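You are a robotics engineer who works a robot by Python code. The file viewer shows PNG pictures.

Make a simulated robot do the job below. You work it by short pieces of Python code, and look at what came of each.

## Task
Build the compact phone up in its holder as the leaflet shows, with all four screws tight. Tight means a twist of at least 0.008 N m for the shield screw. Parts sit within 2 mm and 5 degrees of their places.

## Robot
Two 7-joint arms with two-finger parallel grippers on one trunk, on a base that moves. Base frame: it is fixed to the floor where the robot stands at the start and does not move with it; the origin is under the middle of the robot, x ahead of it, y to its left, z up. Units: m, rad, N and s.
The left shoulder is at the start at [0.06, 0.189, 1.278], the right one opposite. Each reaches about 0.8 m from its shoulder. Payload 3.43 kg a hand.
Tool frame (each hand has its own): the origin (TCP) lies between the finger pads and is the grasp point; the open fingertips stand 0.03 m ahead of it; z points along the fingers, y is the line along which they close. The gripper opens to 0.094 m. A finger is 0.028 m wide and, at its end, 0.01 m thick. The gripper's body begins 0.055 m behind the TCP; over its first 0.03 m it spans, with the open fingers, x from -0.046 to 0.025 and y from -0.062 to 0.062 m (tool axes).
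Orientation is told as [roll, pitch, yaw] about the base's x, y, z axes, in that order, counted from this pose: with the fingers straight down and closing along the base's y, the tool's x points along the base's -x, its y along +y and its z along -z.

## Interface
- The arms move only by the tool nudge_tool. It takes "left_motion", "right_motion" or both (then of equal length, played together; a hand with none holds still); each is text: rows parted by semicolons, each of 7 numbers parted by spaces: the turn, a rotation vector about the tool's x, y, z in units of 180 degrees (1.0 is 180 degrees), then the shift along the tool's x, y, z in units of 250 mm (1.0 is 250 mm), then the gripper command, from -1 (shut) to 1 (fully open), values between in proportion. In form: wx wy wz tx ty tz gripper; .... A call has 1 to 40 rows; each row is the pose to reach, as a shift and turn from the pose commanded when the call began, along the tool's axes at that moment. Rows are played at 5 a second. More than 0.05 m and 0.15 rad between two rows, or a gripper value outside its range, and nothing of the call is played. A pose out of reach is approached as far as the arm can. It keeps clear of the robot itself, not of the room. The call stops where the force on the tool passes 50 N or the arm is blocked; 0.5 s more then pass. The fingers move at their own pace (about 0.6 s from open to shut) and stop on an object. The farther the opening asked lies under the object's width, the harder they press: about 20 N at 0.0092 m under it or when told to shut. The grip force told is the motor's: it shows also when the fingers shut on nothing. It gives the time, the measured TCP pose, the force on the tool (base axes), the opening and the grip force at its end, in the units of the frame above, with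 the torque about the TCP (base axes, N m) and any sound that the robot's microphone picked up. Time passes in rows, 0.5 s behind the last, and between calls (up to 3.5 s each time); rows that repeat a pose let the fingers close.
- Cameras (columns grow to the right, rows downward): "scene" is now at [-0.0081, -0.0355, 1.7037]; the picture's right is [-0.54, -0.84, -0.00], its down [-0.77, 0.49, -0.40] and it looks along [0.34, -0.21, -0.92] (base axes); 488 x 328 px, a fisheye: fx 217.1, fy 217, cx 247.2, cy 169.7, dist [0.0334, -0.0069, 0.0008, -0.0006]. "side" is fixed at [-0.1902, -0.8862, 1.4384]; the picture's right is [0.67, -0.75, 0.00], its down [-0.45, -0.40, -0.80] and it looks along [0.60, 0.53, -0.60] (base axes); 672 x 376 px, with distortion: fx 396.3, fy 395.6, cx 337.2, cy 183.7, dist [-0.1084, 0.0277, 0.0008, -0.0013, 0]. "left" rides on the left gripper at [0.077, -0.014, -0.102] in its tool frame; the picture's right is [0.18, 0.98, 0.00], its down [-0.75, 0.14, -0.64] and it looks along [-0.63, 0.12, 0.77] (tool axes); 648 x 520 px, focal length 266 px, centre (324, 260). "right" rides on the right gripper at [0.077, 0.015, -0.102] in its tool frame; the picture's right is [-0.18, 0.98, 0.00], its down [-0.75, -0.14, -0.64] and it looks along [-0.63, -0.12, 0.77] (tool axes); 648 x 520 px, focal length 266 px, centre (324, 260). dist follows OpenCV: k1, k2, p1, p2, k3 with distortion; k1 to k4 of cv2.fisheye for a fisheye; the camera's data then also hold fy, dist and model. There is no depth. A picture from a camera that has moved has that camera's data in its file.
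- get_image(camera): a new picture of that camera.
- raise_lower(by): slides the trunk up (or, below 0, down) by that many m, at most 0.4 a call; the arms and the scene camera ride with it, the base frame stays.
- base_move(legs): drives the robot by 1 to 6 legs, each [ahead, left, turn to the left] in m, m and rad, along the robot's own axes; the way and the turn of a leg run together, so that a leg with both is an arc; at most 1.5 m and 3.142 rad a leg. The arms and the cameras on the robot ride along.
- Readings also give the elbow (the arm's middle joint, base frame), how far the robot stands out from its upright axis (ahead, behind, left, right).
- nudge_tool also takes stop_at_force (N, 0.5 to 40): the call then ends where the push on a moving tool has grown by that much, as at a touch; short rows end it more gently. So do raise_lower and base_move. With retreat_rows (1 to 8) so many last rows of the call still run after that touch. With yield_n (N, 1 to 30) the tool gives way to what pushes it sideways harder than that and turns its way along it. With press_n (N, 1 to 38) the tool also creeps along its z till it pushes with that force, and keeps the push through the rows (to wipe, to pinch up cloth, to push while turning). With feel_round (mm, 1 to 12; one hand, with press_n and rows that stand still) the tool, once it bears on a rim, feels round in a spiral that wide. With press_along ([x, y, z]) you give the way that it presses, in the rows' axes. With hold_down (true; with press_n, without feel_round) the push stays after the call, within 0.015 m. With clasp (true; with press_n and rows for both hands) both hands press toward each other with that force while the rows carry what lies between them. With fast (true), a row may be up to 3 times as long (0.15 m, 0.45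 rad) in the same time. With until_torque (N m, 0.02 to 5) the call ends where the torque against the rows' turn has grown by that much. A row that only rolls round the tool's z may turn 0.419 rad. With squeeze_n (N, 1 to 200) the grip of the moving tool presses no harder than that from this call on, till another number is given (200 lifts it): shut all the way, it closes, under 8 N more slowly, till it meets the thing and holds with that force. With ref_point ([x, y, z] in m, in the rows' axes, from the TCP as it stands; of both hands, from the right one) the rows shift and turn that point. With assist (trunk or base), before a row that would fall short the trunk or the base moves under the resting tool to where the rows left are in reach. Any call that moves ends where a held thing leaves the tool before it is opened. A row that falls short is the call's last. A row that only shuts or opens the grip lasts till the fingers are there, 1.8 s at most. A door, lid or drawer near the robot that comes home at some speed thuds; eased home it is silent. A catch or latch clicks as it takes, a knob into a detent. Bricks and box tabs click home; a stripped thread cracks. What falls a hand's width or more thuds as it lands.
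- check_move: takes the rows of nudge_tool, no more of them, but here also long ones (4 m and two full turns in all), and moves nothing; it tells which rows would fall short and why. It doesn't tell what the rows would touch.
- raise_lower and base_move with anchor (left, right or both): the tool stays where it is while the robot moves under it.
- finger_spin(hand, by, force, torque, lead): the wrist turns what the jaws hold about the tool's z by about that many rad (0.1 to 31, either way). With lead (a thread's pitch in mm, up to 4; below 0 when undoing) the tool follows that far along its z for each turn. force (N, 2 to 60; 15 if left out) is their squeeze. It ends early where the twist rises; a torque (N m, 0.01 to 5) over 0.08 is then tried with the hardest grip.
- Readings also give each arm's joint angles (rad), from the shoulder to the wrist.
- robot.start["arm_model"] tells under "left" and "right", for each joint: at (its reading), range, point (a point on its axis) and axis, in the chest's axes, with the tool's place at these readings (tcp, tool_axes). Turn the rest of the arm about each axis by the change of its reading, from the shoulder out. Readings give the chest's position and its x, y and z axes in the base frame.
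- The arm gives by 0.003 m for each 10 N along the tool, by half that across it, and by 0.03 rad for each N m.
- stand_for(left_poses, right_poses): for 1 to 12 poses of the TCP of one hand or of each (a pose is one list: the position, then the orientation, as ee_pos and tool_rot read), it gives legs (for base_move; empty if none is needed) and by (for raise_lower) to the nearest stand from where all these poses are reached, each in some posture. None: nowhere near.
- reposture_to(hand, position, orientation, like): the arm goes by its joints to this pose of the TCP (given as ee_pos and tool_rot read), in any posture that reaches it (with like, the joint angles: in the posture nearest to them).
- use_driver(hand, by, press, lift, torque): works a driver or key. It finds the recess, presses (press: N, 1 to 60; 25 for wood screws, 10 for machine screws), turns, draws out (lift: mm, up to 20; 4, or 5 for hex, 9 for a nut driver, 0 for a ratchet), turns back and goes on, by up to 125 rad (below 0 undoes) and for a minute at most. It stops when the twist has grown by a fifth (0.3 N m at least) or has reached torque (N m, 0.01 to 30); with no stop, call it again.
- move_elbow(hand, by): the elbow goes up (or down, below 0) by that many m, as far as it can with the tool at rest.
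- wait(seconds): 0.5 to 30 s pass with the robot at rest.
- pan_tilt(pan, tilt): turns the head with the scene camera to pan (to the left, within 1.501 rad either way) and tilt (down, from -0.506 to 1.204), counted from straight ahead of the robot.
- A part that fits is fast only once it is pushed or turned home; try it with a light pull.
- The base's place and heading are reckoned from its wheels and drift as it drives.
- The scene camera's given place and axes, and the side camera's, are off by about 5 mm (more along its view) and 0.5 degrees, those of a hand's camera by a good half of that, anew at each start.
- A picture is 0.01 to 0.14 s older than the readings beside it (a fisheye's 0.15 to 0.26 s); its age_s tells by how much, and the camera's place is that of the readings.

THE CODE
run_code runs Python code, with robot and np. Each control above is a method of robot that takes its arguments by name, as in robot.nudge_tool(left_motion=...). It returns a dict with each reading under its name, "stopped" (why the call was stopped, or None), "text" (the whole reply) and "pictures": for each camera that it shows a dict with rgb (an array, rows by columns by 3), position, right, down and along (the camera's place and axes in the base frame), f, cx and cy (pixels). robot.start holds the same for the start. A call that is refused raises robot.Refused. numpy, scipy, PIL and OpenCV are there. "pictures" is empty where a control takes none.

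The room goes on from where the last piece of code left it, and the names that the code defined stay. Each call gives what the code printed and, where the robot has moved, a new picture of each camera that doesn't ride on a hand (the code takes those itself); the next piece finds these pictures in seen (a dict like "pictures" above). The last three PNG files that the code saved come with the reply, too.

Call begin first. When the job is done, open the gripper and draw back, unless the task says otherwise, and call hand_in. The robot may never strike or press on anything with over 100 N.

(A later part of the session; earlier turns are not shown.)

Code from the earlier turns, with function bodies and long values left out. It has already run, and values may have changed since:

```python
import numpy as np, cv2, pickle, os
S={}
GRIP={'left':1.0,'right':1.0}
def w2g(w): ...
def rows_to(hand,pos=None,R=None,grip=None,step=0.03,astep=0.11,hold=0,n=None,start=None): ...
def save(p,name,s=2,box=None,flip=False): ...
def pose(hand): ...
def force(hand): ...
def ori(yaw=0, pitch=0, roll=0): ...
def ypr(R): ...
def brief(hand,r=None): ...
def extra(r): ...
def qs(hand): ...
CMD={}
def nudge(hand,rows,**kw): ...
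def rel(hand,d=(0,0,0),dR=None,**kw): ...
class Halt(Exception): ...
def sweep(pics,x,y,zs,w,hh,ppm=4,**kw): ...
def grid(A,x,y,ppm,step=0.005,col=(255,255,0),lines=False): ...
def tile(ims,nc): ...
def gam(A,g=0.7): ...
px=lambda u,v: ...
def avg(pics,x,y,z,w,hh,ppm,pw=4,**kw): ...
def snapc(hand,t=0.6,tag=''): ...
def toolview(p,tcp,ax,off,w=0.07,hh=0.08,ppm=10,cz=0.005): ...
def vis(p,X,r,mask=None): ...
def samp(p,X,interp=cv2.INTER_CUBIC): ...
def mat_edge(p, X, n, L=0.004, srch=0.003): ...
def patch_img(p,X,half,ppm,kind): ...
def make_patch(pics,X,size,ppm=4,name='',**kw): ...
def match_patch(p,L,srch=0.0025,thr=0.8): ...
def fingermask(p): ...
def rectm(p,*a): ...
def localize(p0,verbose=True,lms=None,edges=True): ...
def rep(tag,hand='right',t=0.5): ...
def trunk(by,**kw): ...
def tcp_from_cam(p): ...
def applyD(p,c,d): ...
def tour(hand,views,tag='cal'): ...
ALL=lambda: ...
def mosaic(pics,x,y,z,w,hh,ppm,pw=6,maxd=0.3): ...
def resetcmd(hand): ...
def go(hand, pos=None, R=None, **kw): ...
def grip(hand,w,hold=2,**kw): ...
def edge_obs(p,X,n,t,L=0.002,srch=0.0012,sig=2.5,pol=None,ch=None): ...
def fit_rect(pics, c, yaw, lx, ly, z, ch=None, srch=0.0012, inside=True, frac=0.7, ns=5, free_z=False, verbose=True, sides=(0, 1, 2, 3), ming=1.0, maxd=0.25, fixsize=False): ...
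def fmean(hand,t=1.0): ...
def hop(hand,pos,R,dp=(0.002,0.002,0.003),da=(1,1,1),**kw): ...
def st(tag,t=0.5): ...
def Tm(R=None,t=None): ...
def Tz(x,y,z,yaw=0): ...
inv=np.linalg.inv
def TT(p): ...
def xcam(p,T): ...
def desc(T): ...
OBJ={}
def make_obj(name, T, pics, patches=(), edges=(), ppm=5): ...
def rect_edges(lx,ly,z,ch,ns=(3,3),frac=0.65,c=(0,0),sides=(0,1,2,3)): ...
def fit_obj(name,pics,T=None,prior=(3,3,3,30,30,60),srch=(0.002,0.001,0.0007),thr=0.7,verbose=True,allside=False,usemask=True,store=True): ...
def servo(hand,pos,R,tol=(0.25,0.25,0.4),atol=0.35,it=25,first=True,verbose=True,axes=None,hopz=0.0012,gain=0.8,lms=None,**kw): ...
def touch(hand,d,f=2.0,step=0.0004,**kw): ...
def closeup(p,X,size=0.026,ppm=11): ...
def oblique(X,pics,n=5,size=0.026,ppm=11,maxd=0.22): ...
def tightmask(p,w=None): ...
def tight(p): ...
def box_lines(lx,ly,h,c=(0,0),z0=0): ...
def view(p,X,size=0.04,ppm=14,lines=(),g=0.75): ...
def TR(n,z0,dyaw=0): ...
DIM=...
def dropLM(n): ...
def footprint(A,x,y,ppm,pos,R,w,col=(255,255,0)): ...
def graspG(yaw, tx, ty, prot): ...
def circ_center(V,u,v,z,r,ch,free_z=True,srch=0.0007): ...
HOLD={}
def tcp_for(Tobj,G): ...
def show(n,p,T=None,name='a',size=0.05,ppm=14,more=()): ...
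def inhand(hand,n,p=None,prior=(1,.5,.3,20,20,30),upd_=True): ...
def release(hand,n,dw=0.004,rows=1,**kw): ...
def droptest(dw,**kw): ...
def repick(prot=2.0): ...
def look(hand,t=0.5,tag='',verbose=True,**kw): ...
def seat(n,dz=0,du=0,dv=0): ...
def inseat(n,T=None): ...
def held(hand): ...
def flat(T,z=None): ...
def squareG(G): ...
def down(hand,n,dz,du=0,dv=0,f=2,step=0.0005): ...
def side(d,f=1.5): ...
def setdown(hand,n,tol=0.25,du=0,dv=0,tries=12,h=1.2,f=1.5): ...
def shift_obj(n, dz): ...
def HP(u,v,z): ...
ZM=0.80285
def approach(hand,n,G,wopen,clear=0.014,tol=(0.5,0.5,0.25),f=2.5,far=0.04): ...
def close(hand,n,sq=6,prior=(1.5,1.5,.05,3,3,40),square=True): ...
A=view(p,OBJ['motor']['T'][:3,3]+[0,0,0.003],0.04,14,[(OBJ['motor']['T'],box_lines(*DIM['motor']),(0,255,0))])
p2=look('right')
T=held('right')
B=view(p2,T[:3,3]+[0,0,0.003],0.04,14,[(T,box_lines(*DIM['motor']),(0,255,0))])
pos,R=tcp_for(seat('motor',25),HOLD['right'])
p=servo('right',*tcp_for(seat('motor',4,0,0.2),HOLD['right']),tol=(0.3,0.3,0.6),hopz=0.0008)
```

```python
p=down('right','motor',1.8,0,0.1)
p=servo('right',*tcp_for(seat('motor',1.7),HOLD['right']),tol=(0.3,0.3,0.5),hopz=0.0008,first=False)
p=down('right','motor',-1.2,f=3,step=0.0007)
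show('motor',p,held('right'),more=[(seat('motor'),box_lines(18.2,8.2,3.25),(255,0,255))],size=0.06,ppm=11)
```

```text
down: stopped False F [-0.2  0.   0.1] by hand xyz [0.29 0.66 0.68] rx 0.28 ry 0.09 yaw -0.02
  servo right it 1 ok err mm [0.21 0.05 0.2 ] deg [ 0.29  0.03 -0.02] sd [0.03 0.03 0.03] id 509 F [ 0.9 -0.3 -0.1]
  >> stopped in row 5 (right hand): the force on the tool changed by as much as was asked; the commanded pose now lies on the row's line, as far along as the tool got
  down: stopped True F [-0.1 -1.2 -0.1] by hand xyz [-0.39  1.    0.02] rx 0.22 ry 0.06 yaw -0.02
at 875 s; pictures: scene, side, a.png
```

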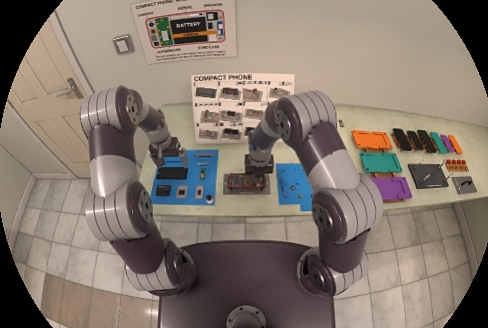

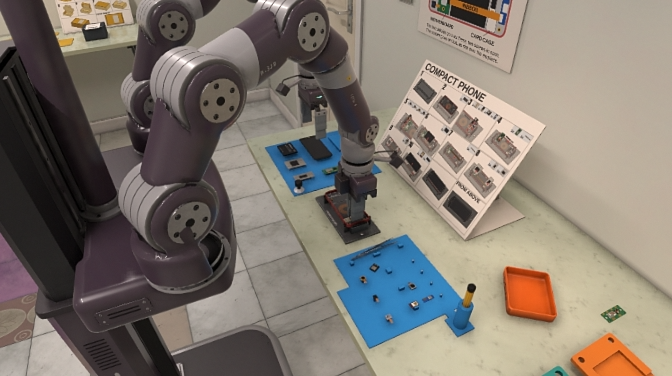

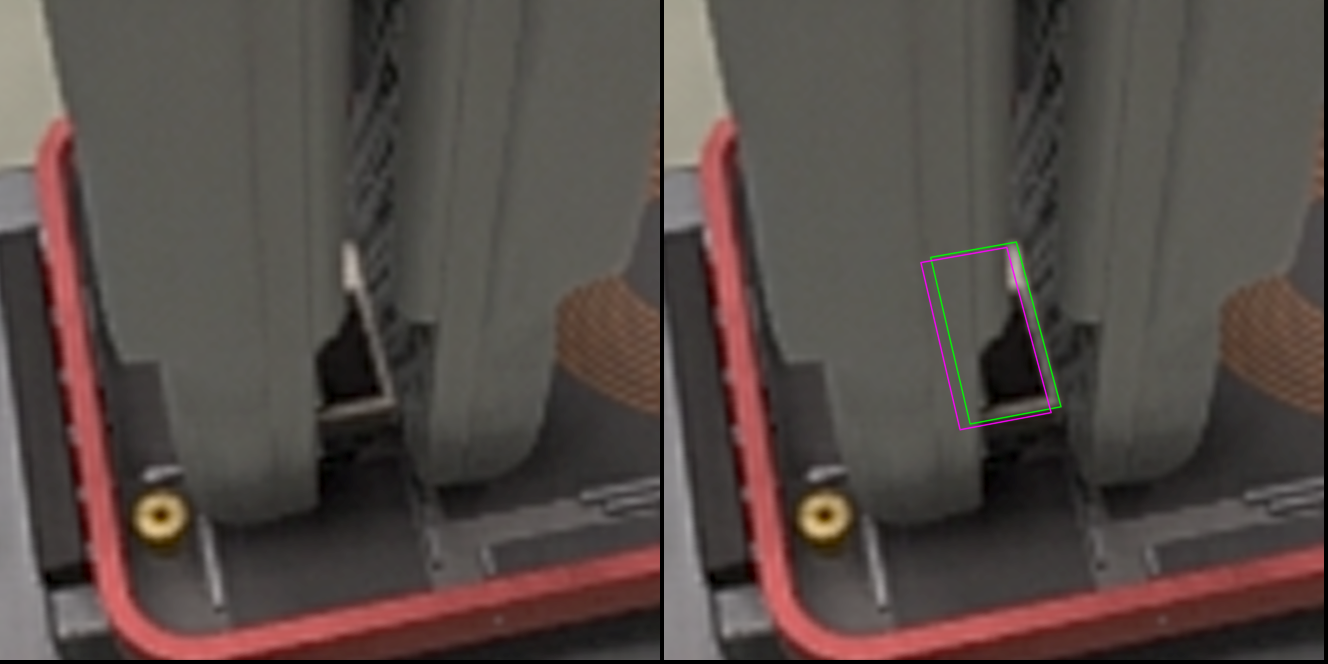

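```python
def refit_housing(p):
    T=fit_obj('housing',p,prior=(.5,.5,.1,1,1,2),verbose=False); OBJ['housing']['T']=flat(T,0.8258); print('  housing',desc(OBJ['housing']['T']))
def press(hand,f,n=8,**kw):
    r=nudge(hand,[np.r_[np.zeros(6),GRIP[hand]]]*n,press_n=f,**kw); F=fmean(hand,0.6); p=look(hand,0,verbose=False); print('  press',f,'F',np.round(F,1),'tip',np.round((inv(OBJ['housing']['T'])@TT(p)@[0,0,0.0301,1])[:3]*1e3,2)); return p
refit_housing(p); print(inseat('motor',held('right')))
rel('right',[0.0002,-0.0008,0.0001],quiet=True); p=press('right',4); refit_housing(p); print(inseat('motor',held('right')))
```

```text
housing xyz [418.44  -0.85 825.8 ] rx 0.00 ry 0.00 yaw 0.09
xyz [-0.42  0.56  0.02] rx 0.22 ry 0.06 yaw -0.01
  press 4 F [ 0.2 -2.1  2.7] tip [  2.84 -43.08   1.7 ]
  housing xyz [418.61  -0.92 825.8 ] rx 0.00 ry 0.00 yaw 0.14
xyz [-0.27 -0.22 -0.15] rx 0.17 ry -0.06 yaw -0.10
at 878 s; pictures: scene, side
```

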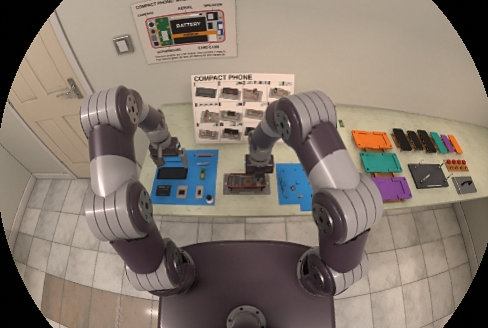

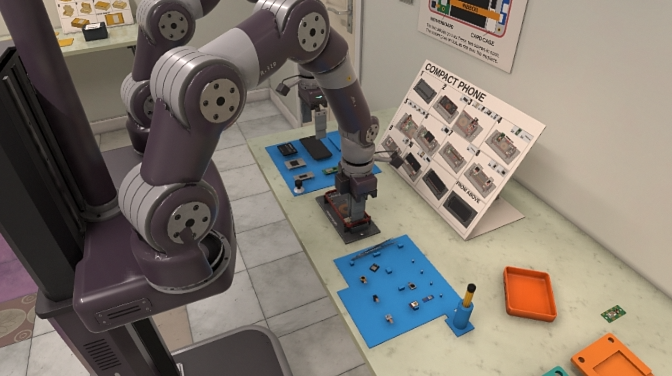

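```python
Tb,p0,p=release('right','motor',0.0036); brief('right')
rel('right',[0,0,0.012],step=0.002,stop_at_force=6,quiet=True); grip('right',0.05,hold=0); p=look('right'); refit_housing(p)
fit_obj('motor',p,flat(Tb,0.8258),prior=(2,2,.05,2,2,40)); print(inseat('motor'))
show('motor',p,more=[(seat('motor'),box_lines(18.2,8.2,3.25),(255,0,255))],size=0.06,ppm=11)
def push_home(hand,u,v,ztop,R,f=4,tipoff=(0,0,0.0301),start=4,tol=0.6,via=True):
    off=R@np.array(tipoff)
    if via: go(hand,HP(u,v,14)-off,R,grip=-1,quiet=True,hold=2)
    servo(hand,HP(u,v,max(ztop+start,7.8))-off,R,tol=(tol,tol,0.8),verbose=False)
    d=HP(u,v,ztop-2.5)-off-CMD[hand][0]; r=touch(hand,d,f=2,step=0.0006); s1='snap' in r['text']
    p=look(hand,verbose=False); print('  touch: snap',s1,'tip',np.round((inv(OBJ['housing']['T'])@TT(p)@[*tipoff,1])[:3]*1e3,2))
    r=nudge(hand,[np.r_[np.zeros(6),GRIP[hand]]]*8,press_n=f,press_along=[float(v) for v in R.T@[0,0,-1]]); s2='snap' in r['text']
    F=fmean(hand,0.6); p=look(hand,0,verbose=False); print('  press: snap',s2,'F',np.round(F,1),'tip',np.round((inv(OBJ['housing']['T'])@TT(p)@[*tipoff,1])[:3]*1e3,2))
    rel(hand,[0,0,0.016],step=0.003,quiet=True); return s1 or s2
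e=inv(seat('motor'))@OBJ['motor']['T']
if np.abs(e[:2,3]).max()<0.001: push_home('right',0,-42.8,3.25,ori(180))
```

```text
right p [ 0.4215 -0.0438  0.8575] ypr [-179.92    0.11    0.  ] F [-0.  -0.9  0.7] w 0.0108 gf 0.1 stop None
right p [ 0.4199 -0.0434  0.8684] ypr [-179.92    0.17    0.  ] F [0.3 0.5 0.5] w 0.0498 gf 0.2 stop None
  loc right 513 n 106 med 0.10 d [-0.17  0.45 -0.72  2.01 -0.76  0.58] sd [0.03 0.03 0.03] tcp [421.46 -42.73 867.94] [-179.93    0.11   -0.07]
  housing xyz [418.95  -1.37 825.8 ] rx 0.00 ry 0.00 yaw 0.05
  obj motor xyz [418.52 -44.43 825.8 ] rx -0.00 ry -0.00 yaw 0.43 | n 12 pat 0 res 0.6 sd [0.07 0.05 0.05 2.   1.99 9.44]
xyz [-0.16 -0.28 -0.  ] rx -0.00 ry -0.00 yaw 0.37
  >> heard: snap
  >> stopped in row 12 (right hand): the force on the tool changed by as much as was asked; the commanded pose now lies on the row's line, as far along as the tool got
right p [ 0.4191 -0.0436  0.8589] ypr [-179.92    0.11    0.  ] F [0.3 0.1 0. ] w 0.0 gf 4.1 stop stopped in row 12 (right hand): the force on the tool changed by as much as was asked; the commanded pose now lies on the row's line, as far along as the tool got
  touch: snap True tip [  0.48 -42.44   3.66]
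  press: snap False F [-0.6  0.6  4.6] tip [  0.5  -42.19   3.43]
at 893 s; pictures: scene, side, a.png
```

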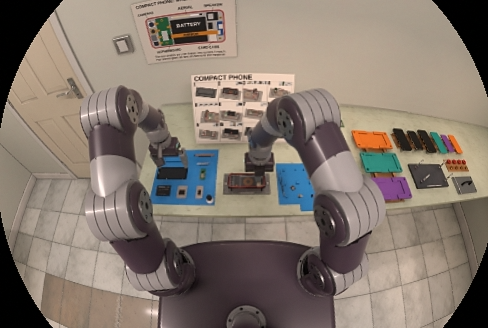

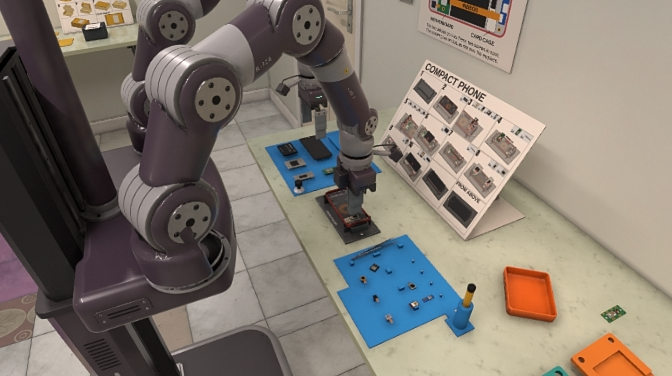

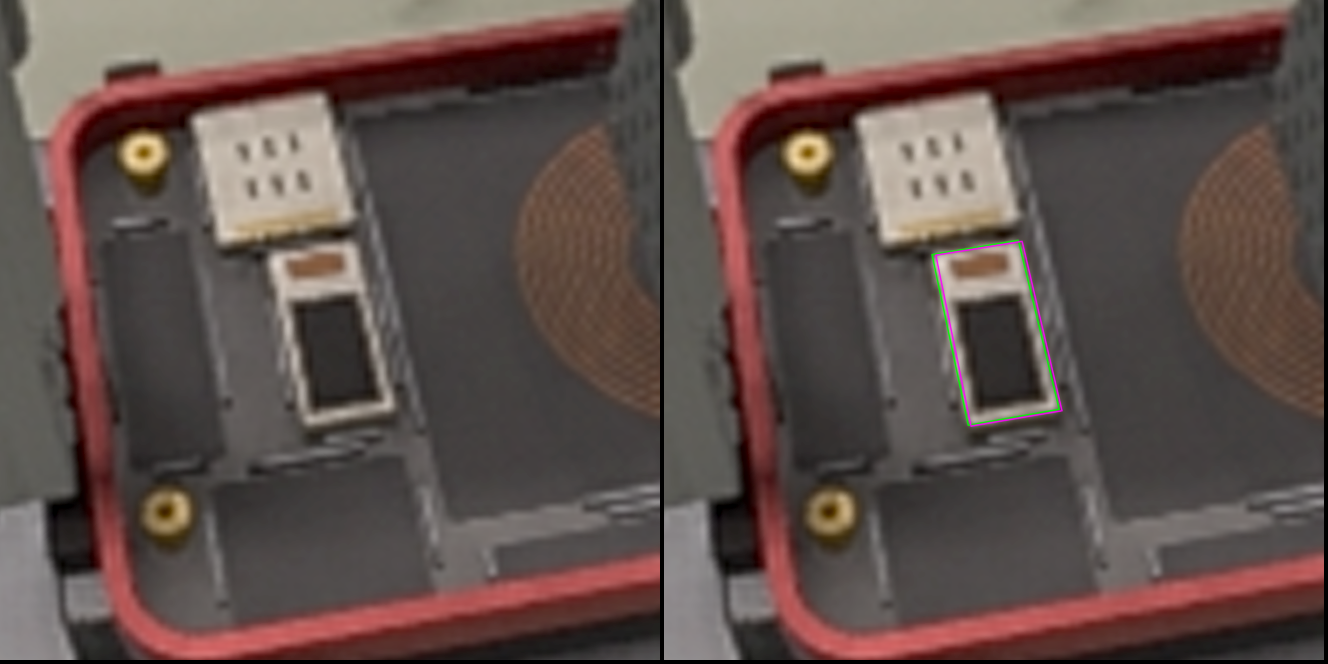

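```python
rel('right',[0,0,0.02],quiet=True); go('right',[0.41,-0.15,0.89],ori(117.5),grip=w2g(0.022),step=0.02)
OBJ['speaker']['T']=flat(OBJ['speaker']['T'],ZM)
p=approach('right','speaker',graspG(0,4.5,0,2.55),0.022)
p=close('right','speaker',sq=7); A=view(p,OBJ['speaker']['T'][:3,3]+[0,0,0.003],0.04,14,[(OBJ['speaker']['T'],box_lines(*DIM['speaker']),(0,255,0))])
rel('right',[0,0,0.004],step=0.001); p2=inhand('right','speaker',upd_=False); T=held('right'); B=view(p2,T[:3,3]+[0,0,0.003],0.04,14,[(T,box_lines(*DIM['speaker']),(0,255,0))])
save(tile([A,B],2),'a',1)
```

```text
right p [ 0.4085 -0.1528  0.8888] ypr [117.46   0.11  -0.17] F [-0.1 -0.5 -0.3] w 0.0221 gf 0.1 stop None
  servo right it 1 ok err mm [ 0.4   0.19 -0.07] deg [ 0.21 -0.05  0.09] sd [0.05 0.06 0.05] id 520 F [ 0.4 -0.8  0.9]
  obj speaker xyz [ 396.99 -180.34  802.85] rx 0.00 ry 0.01 yaw 117.65 | n 16 pat 2 res 0.3 sd [0.05 0.04 0.05 1.99 1.99 6.66]
  servo right it 4 ok err mm [-0.26  0.01 -0.03] deg [-0.25  0.06 -0.08] sd [0.05 0.07 0.05] id 525 F [-0.   0.1  0.3]
right p [ 0.3943 -0.1761  0.8349] ypr [117.51  -0.23   0.46] F [0.2 1.2 0.3] w 0.0172 gf 5.7 stop None
  obj speaker xyz [ 396.44 -179.84  802.85] rx -0.01 ry -0.01 yaw 117.84 | n 10 pat 2 res 0.3 sd [0.06 0.05 0.05 2.99 2.96 9.39]
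  in hand xyz [ 3.93  0.04 32.32] rx 179.73 ry 0.19 yaw 179.74
right p [ 0.3938 -0.1772  0.8398] ypr [117.51  -0.23   0.29] F [0.1 0.  0.7] w 0.0172 gf 6.3 stop None
  obj speaker xyz [ 395.28 -180.02  807.22] rx -0.08 ry -0.29 yaw 117.68 | n 10 pat 2 res 0.2 sd [ 0.18  0.09  0.29 17.28 13.72 10.91]
  in hand xyz [ 3.92  0.04 32.28] rx 179.67 ry 0.54 yaw 179.86 w 0.0172
at 909 s; pictures: scene, side, a.png
```

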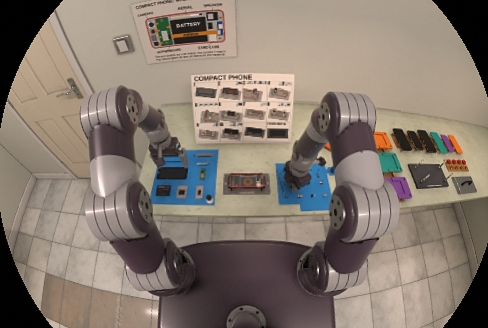

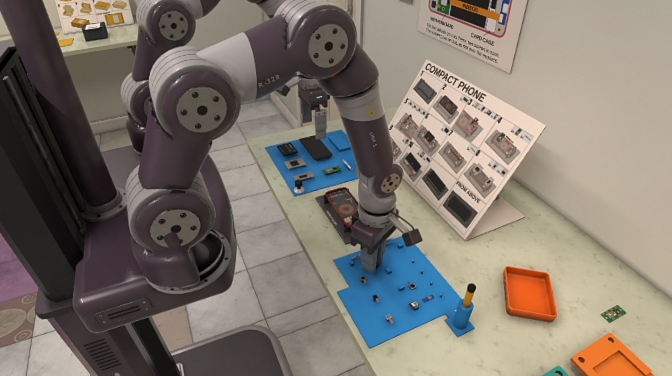

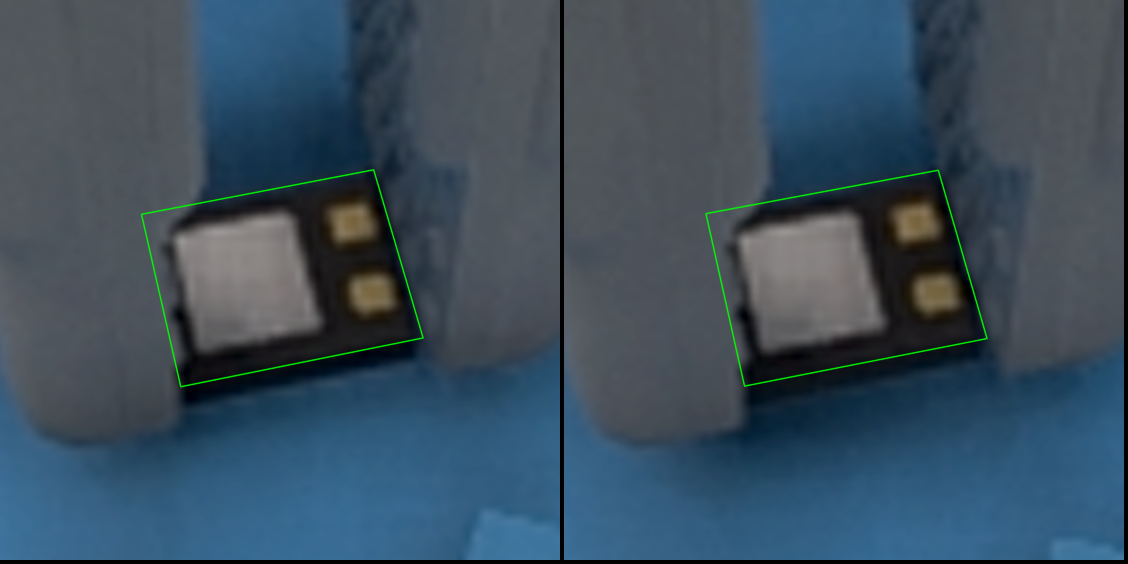

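```python
lib18=r'''
def upd(r):
    for k,v in r.items():
        if k not in ('pictures',): S[k]=v
    if 'text' in r:
        for l in extra(r):
            if l.strip() and 'changed by as much as was asked' not in l: print('  >>',l)
    return r
def brief(hand,r=None):
    p,R=pose(hand)
    print(hand,'p',p,'ypr',ypr(R),'F',np.round(force(hand),1),'w',S[hand+'_gripper_width'],'gf',S[hand+'_gripper_force'],'stop',(S.get('stopped') or '')[:60])
def refit_housing(p,verbose=True):
    T=fit_obj('housing',p,prior=(.4,.4,.1,1,1,2),verbose=False,srch=(0.0012,0.0007))
    if T is not None: OBJ['housing']['T']=flat(T,0.8258)
    if verbose: print('  housing',desc(OBJ['housing']['T']),'n',OBJ['housing']['n'])
def err(hand,n,du=0,dv=0): return (inv(seat(n,0,du,dv))@held(hand))[:3,3]*1e3
def anchor(hand,n,zrest,f=3.5,tol=0.25,tries=15,du=0,dv=0):
    # zrest: height of the part's base over its seat when the fingertips rest
    for k in range(tries):
        servo(hand,*tcp_for(seat(n,zrest+1.2,du,dv),HOLD[hand]),tol=(0.35,0.35,0.6),hopz=0.0008,first=False,verbose=False)
        pos,R=tcp_for(seat(n,zrest-f*0.3,du,dv),HOLD[hand])
        r=nudge(hand,rows_to(hand,pos,CMD[hand][1],n=2,start=CMD[hand]))
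        F=fmean(hand,0.6); p=look(hand,0,verbose=False); refit_housing(p,False); e=err(hand,n,du,dv)
        print('  anchor',k,'err',np.round(e,2),'F',np.round(F,1))
        if np.abs(e[:2]).max()<tol and F[2]>f*0.4 and np.abs(F[:2]).max()<1.5: return p
        rel(hand,[0,0,0.0013+max(F[2],0)*0.0003],quiet=True)
    raise Halt('no anchor')
'''
open('lib18.py','w').write(lib18); exec(lib18)
rel('right',[0,0,0.05],step=0.008,quiet=True)
pos,R=tcp_for(seat('speaker',25),HOLD['right']); go('right',pos,R,step=0.02)
p=servo('right',*tcp_for(seat('speaker',8),HOLD['right']),tol=(0.5,0.5,1)); refit_housing(p); inhand('right','speaker',p,upd_=False)
p=down('right','speaker',2,f=2); print(err('right','speaker'))
```

```text
right p [ 0.4438 -0.0479  0.8841] ypr [ 0.11 -0.23  0.4 ] F [ 0.1  0.3 -0.1] w 0.0172 gf 6.4 stop 
  servo right it 1 ok err mm [-0.2  -0.17  0.87] deg [0.28 0.01 0.15] sd [0.04 0.03 0.03] id 529 F [-0.6  0.6 -0.4]
  housing xyz [419.03  -1.1  825.8 ] rx 0.00 ry 0.00 yaw -0.02 n 18
  obj speaker xyz [437.45 -48.62 834.7 ] rx 0.06 ry -0.38 yaw 0.39 | n 10 pat 2 res 0.2 sd [ 0.18  0.09  0.29 17.24 13.75 10.77]
  in hand xyz [ 3.93  0.08 32.3 ] rx 179.78 ry 0.58 yaw 179.81 w 0.0172
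  down: stopped True F [-0.1  0.2  0. ] by hand xyz [ 0.7  -0.62  4.55] rx 0.28 ry -0.01 yaw 0.22
[ 0.7046 -0.6228  4.5524]
at 921 s; pictures: scene, side
```

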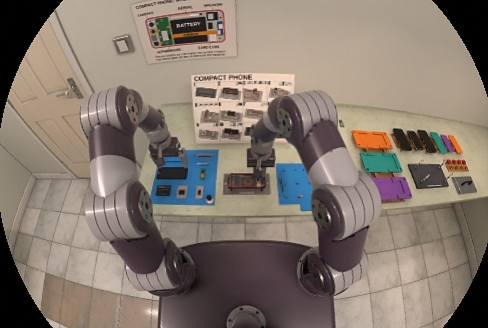

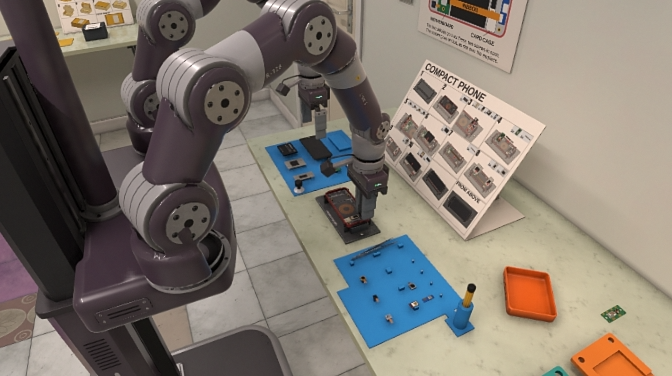

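```python
rel('right',[0,0,0.0012],quiet=True)
p=anchor('right','speaker',4.2)
def letgo(hand,n,dw=0.008,lift=0.014,wlook=0.06):
    Tb,p0,p=release(hand,n,dw); print('  hand shift',np.round((p['tcpv'][0]-p0['tcpv'][0])*1e3,2))
    rel(hand,[0,0,lift],step=0.003,quiet=True); grip(hand,wlook,hold=0); p=look(hand,verbose=False); refit_housing(p)
    fit_obj(n,p,flat(Tb,seat(n)[2,3]+SZ.get(n,0)/1e3),prior=(2,2,.05,2,2,40)); print('  landed',inseat(n))
    show(n,p,more=[(seat(n,SZ.get(n,0)),box_lines(*DIM[n]),(255,0,255))],size=0.05,ppm=13); return p
SZ={}
p=letgo('right','speaker')
```

```text
anchor 0 err [-0.61 -0.33  4.29] F [-0.5 -1.2  4.2]
  anchor 1 err [-0.04  0.44  4.37] F [-0.2  0.5  1.4]
  anchor 2 err [-0.14  0.75  4.32] F [ 0.2 -0.4  2.3]
  anchor 3 err [ 0.26 -0.63  4.27] F [-0.4 -0.8  4. ]
  anchor 4 err [ 0.4  -0.54  4.33] F [0.5 0.3 2. ]
  anchor 5 err [0.53 0.49 4.3 ] F [-0.7  0.5  4.7]
  anchor 6 err [-0.15  0.94  4.34] F [-0.8  0.8  4.5]
  anchor 7 err [-0.31 -0.26  4.32] F [-0.2 -0.3  4.5]
  anchor 8 err [0.41 0.13 4.33] F [ 0.5 -1.3  2.2]
  anchor 9 err [0.01 0.58 4.35] F [0.5 0.6 1.6]
  anchor 10 err [-0.16  1.02  4.31] F [-0.2 -1.4  3.8]
  anchor 11 err [-0.4   0.79  4.32] F [-0.2 -0.9  3. ]
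  anchor 12 err [ 0.2  -0.1   4.31] F [-0.5  0.9  4.3]
  hand shift [-0.09 -0.05  0.33]
right p [ 0.4423 -0.0482  0.8747] ypr [ 0.11 -0.11  0.17] F [-0.  -0.2  0.1] w 0.06 gf 0.0 stop 
  housing xyz [418.87  -1.33 825.8 ] rx 0.00 ry 0.00 yaw 0.10 n 21
  obj speaker xyz [437.76 -48.89 825.8 ] rx -0.01 ry -0.01 yaw -0.08 | n 16 pat 2 res 0.4 sd [0.05 0.04 0.05 1.99 1.99 7.83]
  landed xyz [ 0.13 -0.31  0.  ] rx -0.01 ry -0.01 yaw -0.19
at 984 s; pictures: scene, side, a.png
```

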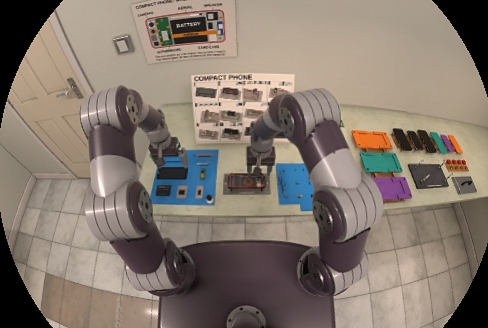

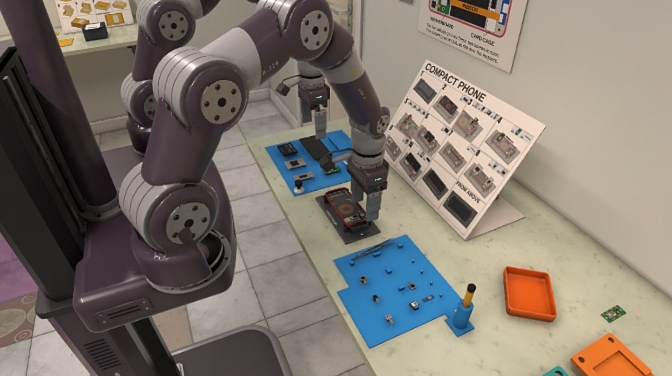

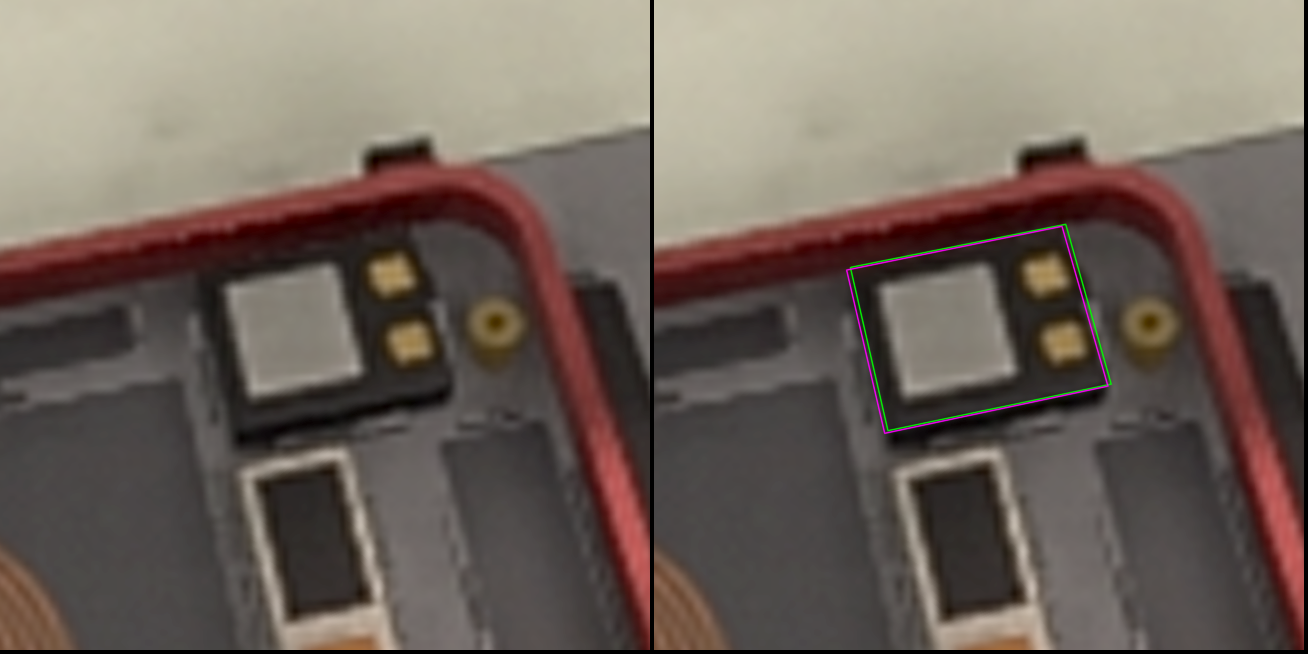

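```python
print(push_home('right',11.5,-45.5,3.9,ori(0)))
grip('right',0.06,hold=0); p=look('right',verbose=False); refit_housing(p)
for n in ('speaker','motor','cage'): fit_obj(n,p,seat(n),prior=(2,2,.05,2,2,40),verbose=False); print(n,inseat(n))
```

```text
>> heard: snap
right p [ 0.4302 -0.0482  0.8608] ypr [ 0.06 -0.06  0.  ] F [ 0.3  0.7 -0.9] w 0.0008 gf 0.0 stop stopped in row 11 (right hand): the force on the tool change
  touch: snap True tip [ 11.16 -45.62   4.24]
  press: snap False F [-1.   1.1  4.4] tip [ 11.29 -45.62   4.11]
True
right p [ 0.4305 -0.0464  0.8756] ypr [ 0.06  0.11 -0.06] F [-1.2  0.3 -0.2] w 0.0605 gf 0.0 stop 
  housing xyz [419.16  -1.49 825.8 ] rx 0.00 ry 0.00 yaw 0.00 n 18
speaker xyz [ 0.1  -0.01  0.  ] rx -0.00 ry -0.02 yaw -0.28
motor xyz [ 0.16  0.   -0.  ] rx 0.00 ry -0.00 yaw 0.24
cage xyz [0.02 0.06 0.  ] rx 0.00 ry -0.01 yaw 1.32
at 997 s; pictures: scene, side
```

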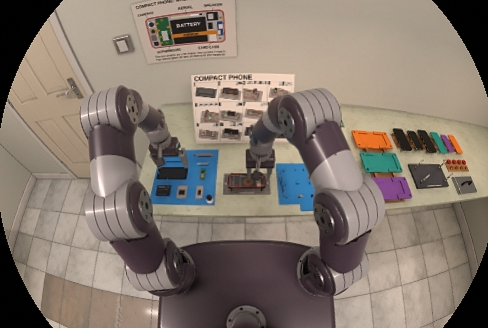

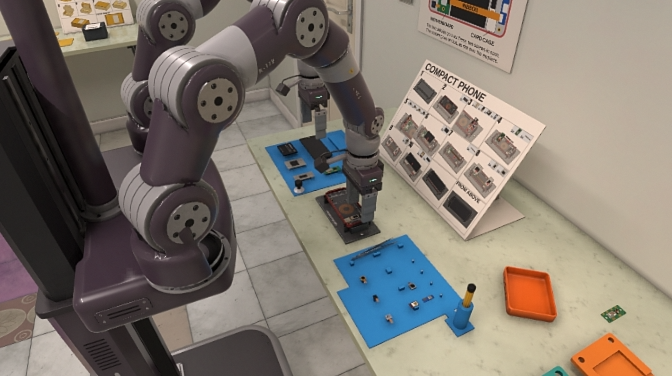

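```python
go('right',[0.45,-0.20,0.885],ori(0),grip=w2g(0.011),step=0.02)
OBJ['port']['T']=flat(OBJ['port']['T'],ZM)
# socket centre is at (+3.1,-0.95) in the part; tool x runs against the part's x
Gp=graspG(0,3.0+3.1,0.95,2.5)
p=approach('right','port',Gp,0.0105,tol=(0.5,0.35,0.25))
show('port',p,more=[(OBJ['port']['T'],box_lines(7.95,5.4,3.85,c=(3.1,-0.95)),(255,255,0))])
```

```text
right p [ 0.4503 -0.2012  0.8843] ypr [-0.11 -0.23  0.06] F [-0.4  0.9 -0.2] w 0.0274 gf 0.1 stop 
  !! cmd off by [-0.0022  0.0043 -0.0038]
  servo right it 4 ok err mm [-0.57  0.13  0.15] deg [ 0.06  0.14 -0.  ] sd [0.03 0.03 0.02] id 614 F [-0.2 -0.3 -0.1]
  obj port xyz [ 453.53 -292.97  802.86] rx -0.00 ry -0.02 yaw 0.04 | n 15 pat 0 res 1.1 sd [0.07 0.05 0.05 2.   2.   6.99]
  servo right it 1 ok err mm [-0.29  0.1   0.07] deg [ 0.07 -0.25  0.18] sd [0.03 0.03 0.03] id 616 F [0.6 0.1 0.5]
at 1010 s; pictures: scene, side, a.png
```

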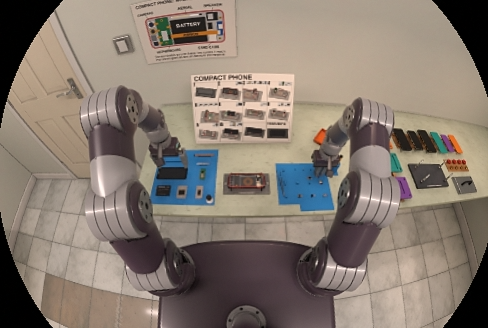

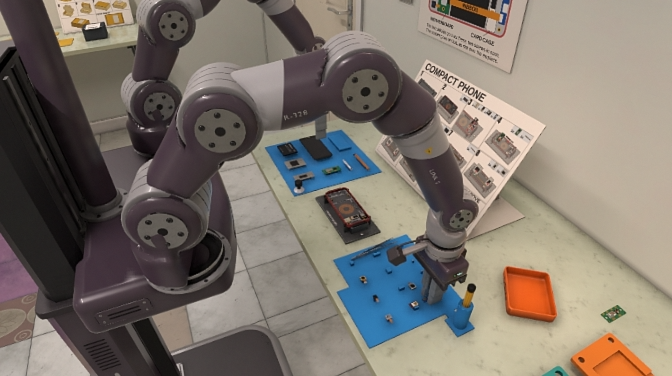

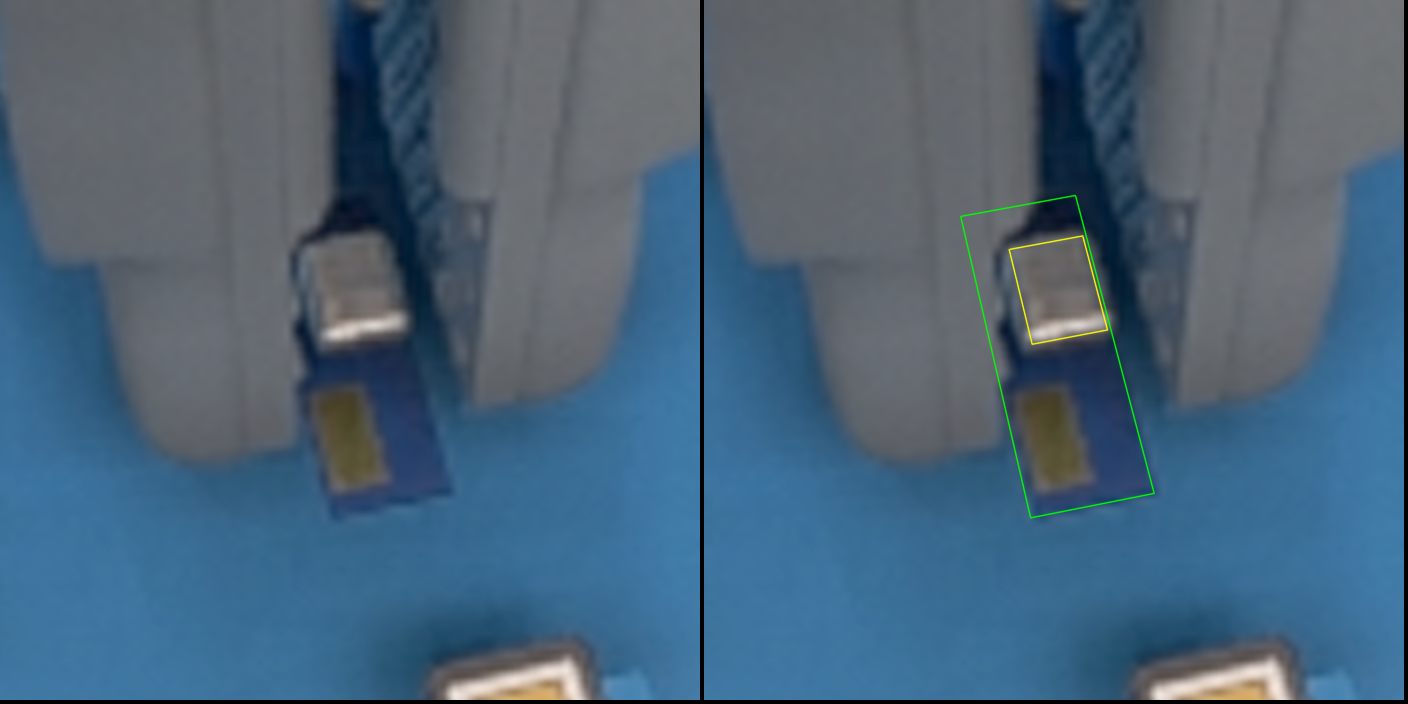

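```python
p=close('right','port',sq=7); L_=box_lines(*DIM['port'])+box_lines(8.05,4.1,1.05,c=(-6.9,1.7)); A=view(p,OBJ['port']['T'][:3,3],0.04,15,[(OBJ['port']['T'],L_,(0,255,0))])
rel('right',[0,0,0.004],step=0.001); p2=inhand('right','port',upd_=False); T=held('right'); B=view(p2,T[:3,3],0.04,15,[(T,L_,(0,255,0))])
save(tile([A,B],2),'a',1)
```

```text
right p [ 0.4592 -0.2938  0.836 ] ypr [-0.23  0.17  0.06] F [ 0.3  0.3 -0.8] w 0.0062 gf 8.3 stop 
  obj port xyz [ 453.56 -292.33  802.85] rx 0.01 ry -0.00 yaw -0.54 | n 7 pat 0 res 0.6 sd [0.09 0.07 0.05 3.   3.   9.98]
  in hand xyz [ 5.51  1.23 33.01] rx 179.93 ry -0.10 yaw -179.74
right p [ 0.4601 -0.2943  0.8397] ypr [-0.23  0.17  0.06] F [-0.5  0.2  0.1] w 0.0062 gf 8.5 stop 
  obj port xyz [ 453.72 -292.4   805.86] rx -0.11 ry 0.18 yaw 0.96 | n 7 pat 0 res 0.3 sd [ 0.2   0.11  0.29 19.24 19.76 12.78]
  in hand xyz [ 5.43  1.34 33.02] rx 179.80 ry -0.15 yaw 178.78 w 0.0062
at 1014 s; pictures: scene, side, a.png
```

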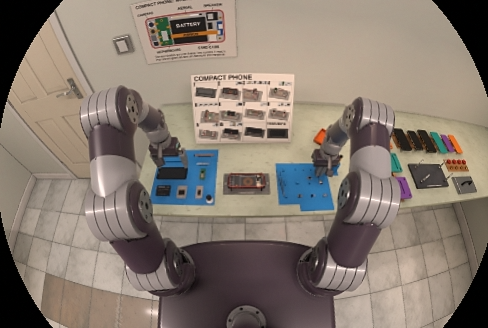

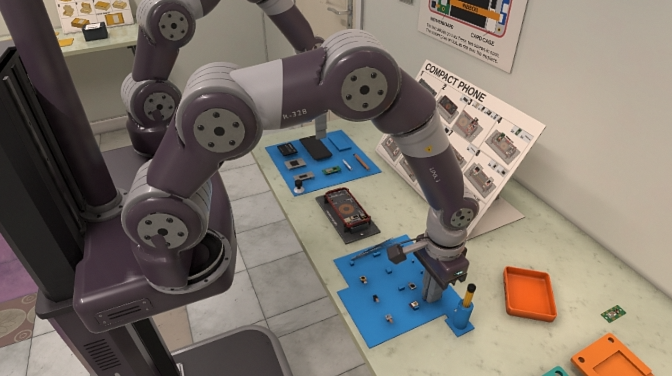

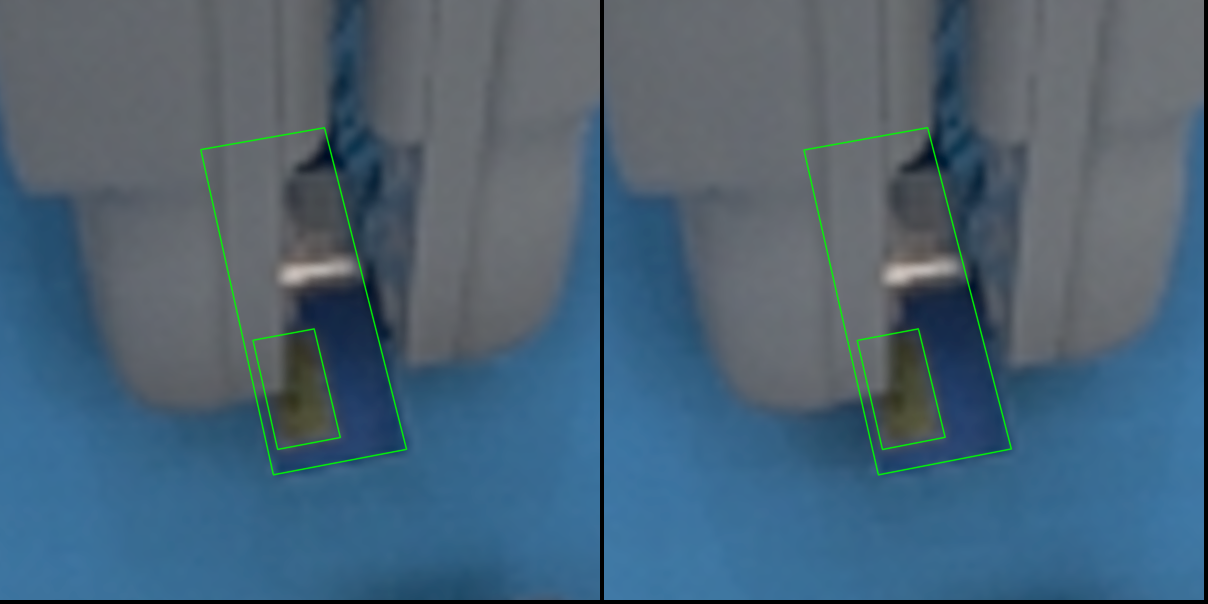

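```python
rel('right',[0,0,0.05],step=0.008,quiet=True)
pos,R=tcp_for(seat('port',27),HOLD['right']); go('right',pos,R,step=0.015)
p=servo('right',*tcp_for(seat('port',9),HOLD['right']),tol=(0.5,0.5,1)); refit_housing(p); inhand('right','port',p,upd_=False)
save(view(p,held('right')[:3,3],0.05,15,[(held('right'),L_,(0,255,0))]),'b',1)
G2=inv(TT(p))@OBJ['port']['T']
if S['right_gripper_width']>0.005 and np.abs(G2[:3,3]-HOLD['right'][:3,3]).max()<0.0005:
    p=down('right','port',5,f=2); p=anchor('right','port',3.6,tol=0.28,tries=25)
```

```text
right p [ 0.4187 -0.0608  0.8838] ypr [ 0.11 -0.   -0.11] F [-0.1 -0.2  0. ] w 0.0062 gf 9.2 stop 
  servo right it 1 ok err mm [0.13 0.11 0.36] deg [-0.15  0.07  0.19] sd [0.03 0.03 0.03] id 620 F [-0.  -0.4  1.2]
  housing xyz [419.16  -1.49 825.8 ] rx 0.00 ry 0.00 yaw -0.01 n 18
  obj port xyz [415.71 -59.94 835.19] rx -0.26 ry 0.12 yaw 0.03 | n 5 pat 0 res 0.2 sd [ 0.2   0.17  0.3  19.82 19.82 21.85]
  in hand xyz [ 5.48  1.2  32.99] rx 179.89 ry -0.14 yaw -179.84 w 0.0062
  down: stopped False F [ 0.2 -0.  -0.2] by hand xyz [0.83 0.48 6.41] rx -0.12 ry 0.08 yaw 0.21
  anchor 0 err [0.3  0.17 3.46] F [-0.3 -0.1  3. ]
  anchor 1 err [-0.48 -0.74  3.57] F [ 0.  -0.3  2.6]
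  anchor 2 err [-0.18 -0.05  3.53] F [0.1 0.1 1.7]
at 1034 s; pictures: scene, side, b.png
```

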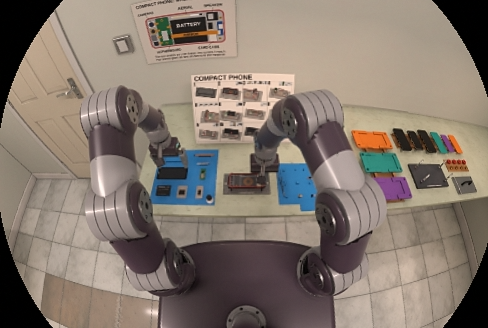

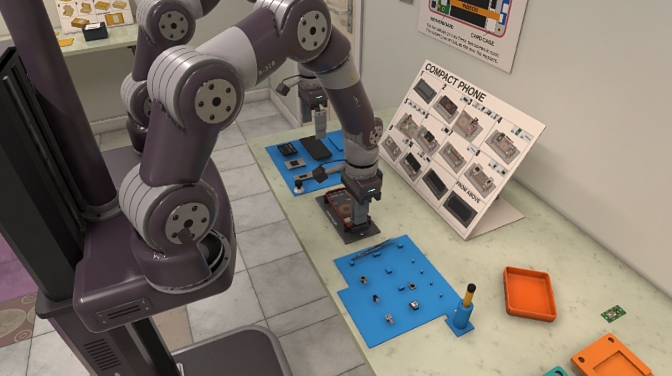

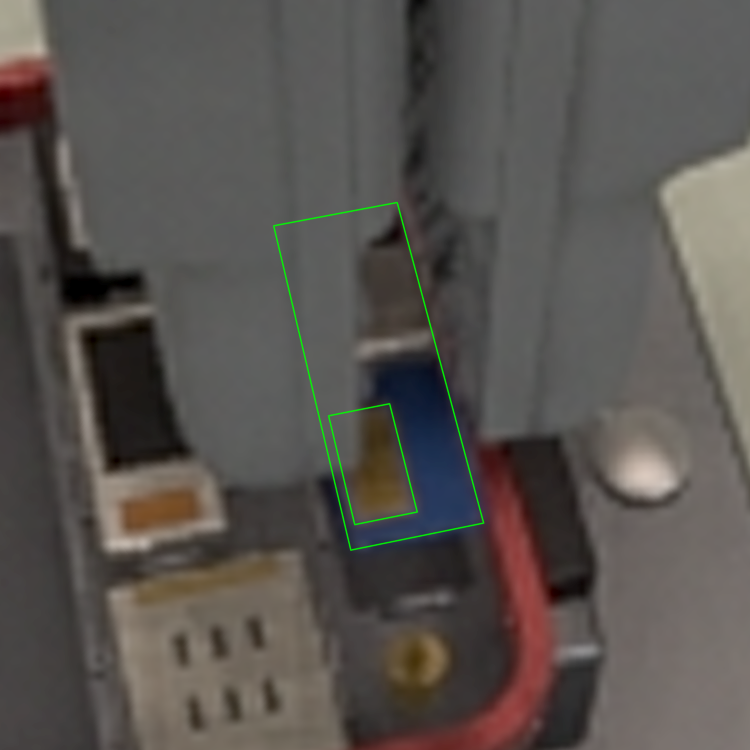

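```python
rel('right',[0,0,-0.0007],quiet=True); F=fmean('right',0.6); p=look('right',0,verbose=False); refit_housing(p); e=err('right','port'); print(e,F)
if np.abs(e[:2]).max()>0.3 or F[2]<2.2:
    rel('right',[0,0,0.002],quiet=True); p=anchor('right','port',3.5,f=4.5,tol=0.28,tries=25)
p=letgo('right','port',dw=0.005)
```

```text
housing xyz [419.14  -1.49 825.8 ] rx 0.00 ry 0.00 yaw 0.01 n 18
[-0.1458 -0.3536  3.4187] [0.2807 0.0569 4.39  ]
  anchor 0 err [ 0.72 -0.06  3.38] F [-0.2 -0.   4.6]
  anchor 1 err [-0.32 -0.85  3.46] F [-0.3  0.5  4.6]
  anchor 2 err [-0.11  0.31  3.57] F [ 0.  -0.   1.3]
  anchor 3 err [0.73 0.02 3.41] F [ 0.  -0.1  2.3]
  anchor 4 err [ 0.52 -0.33  3.44] F [-0.2 -0.   3.6]
  anchor 5 err [-0.38 -0.93  3.54] F [ 0.5 -0.   2.3]
  anchor 6 err [ 0.59 -0.07  3.41] F [-0.1  0.   4.1]
  anchor 7 err [ 0.52 -0.7   3.4 ] F [-0.1  0.1  4.4]
  anchor 8 err [0.52 0.63 3.41] F [ 0.  -0.6  5.1]
  anchor 9 err [-0.19 -0.27  3.69] F [-0.2 -0.2 -0.2]
  anchor 10 err [0.41 0.62 3.45] F [-0.5 -1.2  4.5]
  anchor 11 err [ 0.08 -0.32  3.45] F [-0.4 -0.2  3.8]
  anchor 12 err [ 0.32 -0.76  3.4 ] F [ 0.2 -0.2  4.3]
  anchor 13 err [0.53 1.27 3.56] F [-0.5 -0.8  2.2]
  anchor 14 err [ 1.34 -0.35  3.41] F [0.1 0.  2.7]
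  anchor 15 err [1.67 0.17 3.36] F [-0.2  0.1  4.2]
  anchor 16 err [ 0.67 -0.01  3.49] F [ 0.3 -0.3  1.7]
  anchor 17 err [ 0.2  -0.65  3.47] F [ 0.2 -0.3  2.5]
  anchor 18 err [0.34 0.55 3.46] F [-0.2 -0.4  3.9]
  anchor 19 err [0.44 0.38 3.44] F [0.  0.  4.4]
  anchor 20 err [-0.54  0.11  3.52] F [-0.5  0.1  2. ]
  anchor 21 err [0.06 0.61 3.54] F [-0.  -0.9  2.2]
  anchor 22 err [0.61 0.59 3.51] F [-0.8 -0.8  3. ]
  anchor 23 err [-0.74 -1.25  3.41] F [-0.4  0.1  4.2]
  anchor 24 err [-1.08  0.81  3.6 ] F [0.1 0.3 1.3]
Traceback (most recent call last):
  File "code91", line 4, in <module>
    rel('right',[0,0,0.002],quiet=True); p=anchor('right','port',3.5,f=4.5,tol=0.28,tries=25)
                                           ~~~~~~^^^^^^^^^^^^^^^^^^^^^^^^^^^^^^^^^^^^^^^^^^^^
Halt: no anchor
at 1144 s; pictures: scene, side
```

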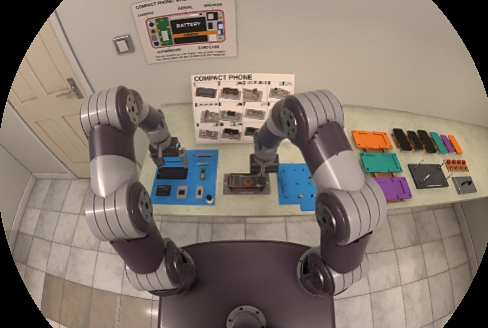

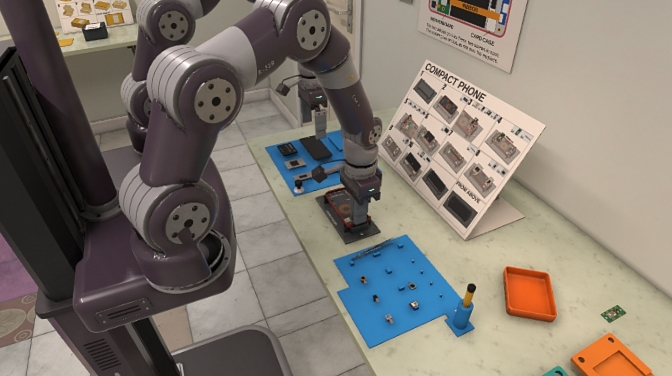

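```python
lib19=r'''
def anchor(hand,n,zrest,f=4.0,tol=0.25,tries=40,du=0,dv=0,first=True):
    if first:
        servo(hand,*tcp_for(seat(n,zrest+1.4,du,dv),HOLD[hand]),tol=(0.5,0.5,0.7),hopz=0.0008,first=False,verbose=False)
        pos,R=tcp_for(seat(n,zrest-f*0.25,du,dv),HOLD[hand]); nudge(hand,rows_to(hand,pos,CMD[hand][1],n=2,start=CMD[hand]))
    log=[]
    for k in range(tries):
        F=fmean(hand,0.5); p=look(hand,0,verbose=False); refit_housing(p,False); e=err(hand,n,du,dv); log.append(np.r_[e,F])
        if np.abs(e[:2]).max()<tol and F[2]>f*0.6 and np.abs(F[:2]).max()<1.5:
            print('  anchored after',k,'err',np.round(e,2),'F',np.round(F,1),'rms',np.round(np.sqrt((np.array(log)**2).mean(0)),2)); return p
        if F[2]>f+8 or e[2]<zrest-1.5: raise Halt('anchor: unexpected %s %s'%(e,F))
        d=np.r_[-e[:2]*0.75+F[:2]*0.08,np.clip((F[2]-f)*0.25,-1,1.5)]*1e-3
        nudge(hand,rows_to(hand,CMD[hand][0]+d,CMD[hand][1],n=1,start=CMD[hand]))
    print(np.round(log,2)); raise Halt('no anchor')
'''
open('lib19.py','w').write(lib19); exec(lib19)
p=inhand('right','port',upd_=False)
p=anchor('right','port',3.45,tol=0.25)
inhand('right','port',p,upd_=False)
```

```text
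obj port xyz [414.16 -58.54 829.51] rx 0.06 ry 0.01 yaw 0.15 | n 7 pat 0 res 0.3 sd [ 0.2   0.11  0.29 19.28 19.76 13.  ]
  in hand xyz [ 5.54  1.24 33.03] rx -179.81 ry -0.05 yaw -179.95 w 0.006
  anchored after 10 err [ 0.23 -0.12  3.52] F [-0.   0.5  2.8] rms [0.71 0.38 3.46 0.24 0.25 4.01]
  obj port xyz [415.62 -59.73 829.3 ] rx -0.14 ry 0.11 yaw 1.11 | n 6 pat 0 res 1.4 sd [ 0.2   0.18  0.3  19.82 19.83 22.18]
  in hand xyz [ 5.51  1.38 33.03] rx -179.99 ry -0.13 yaw 179.09 w 0.006
at 1159 s; pictures: scene, side
```

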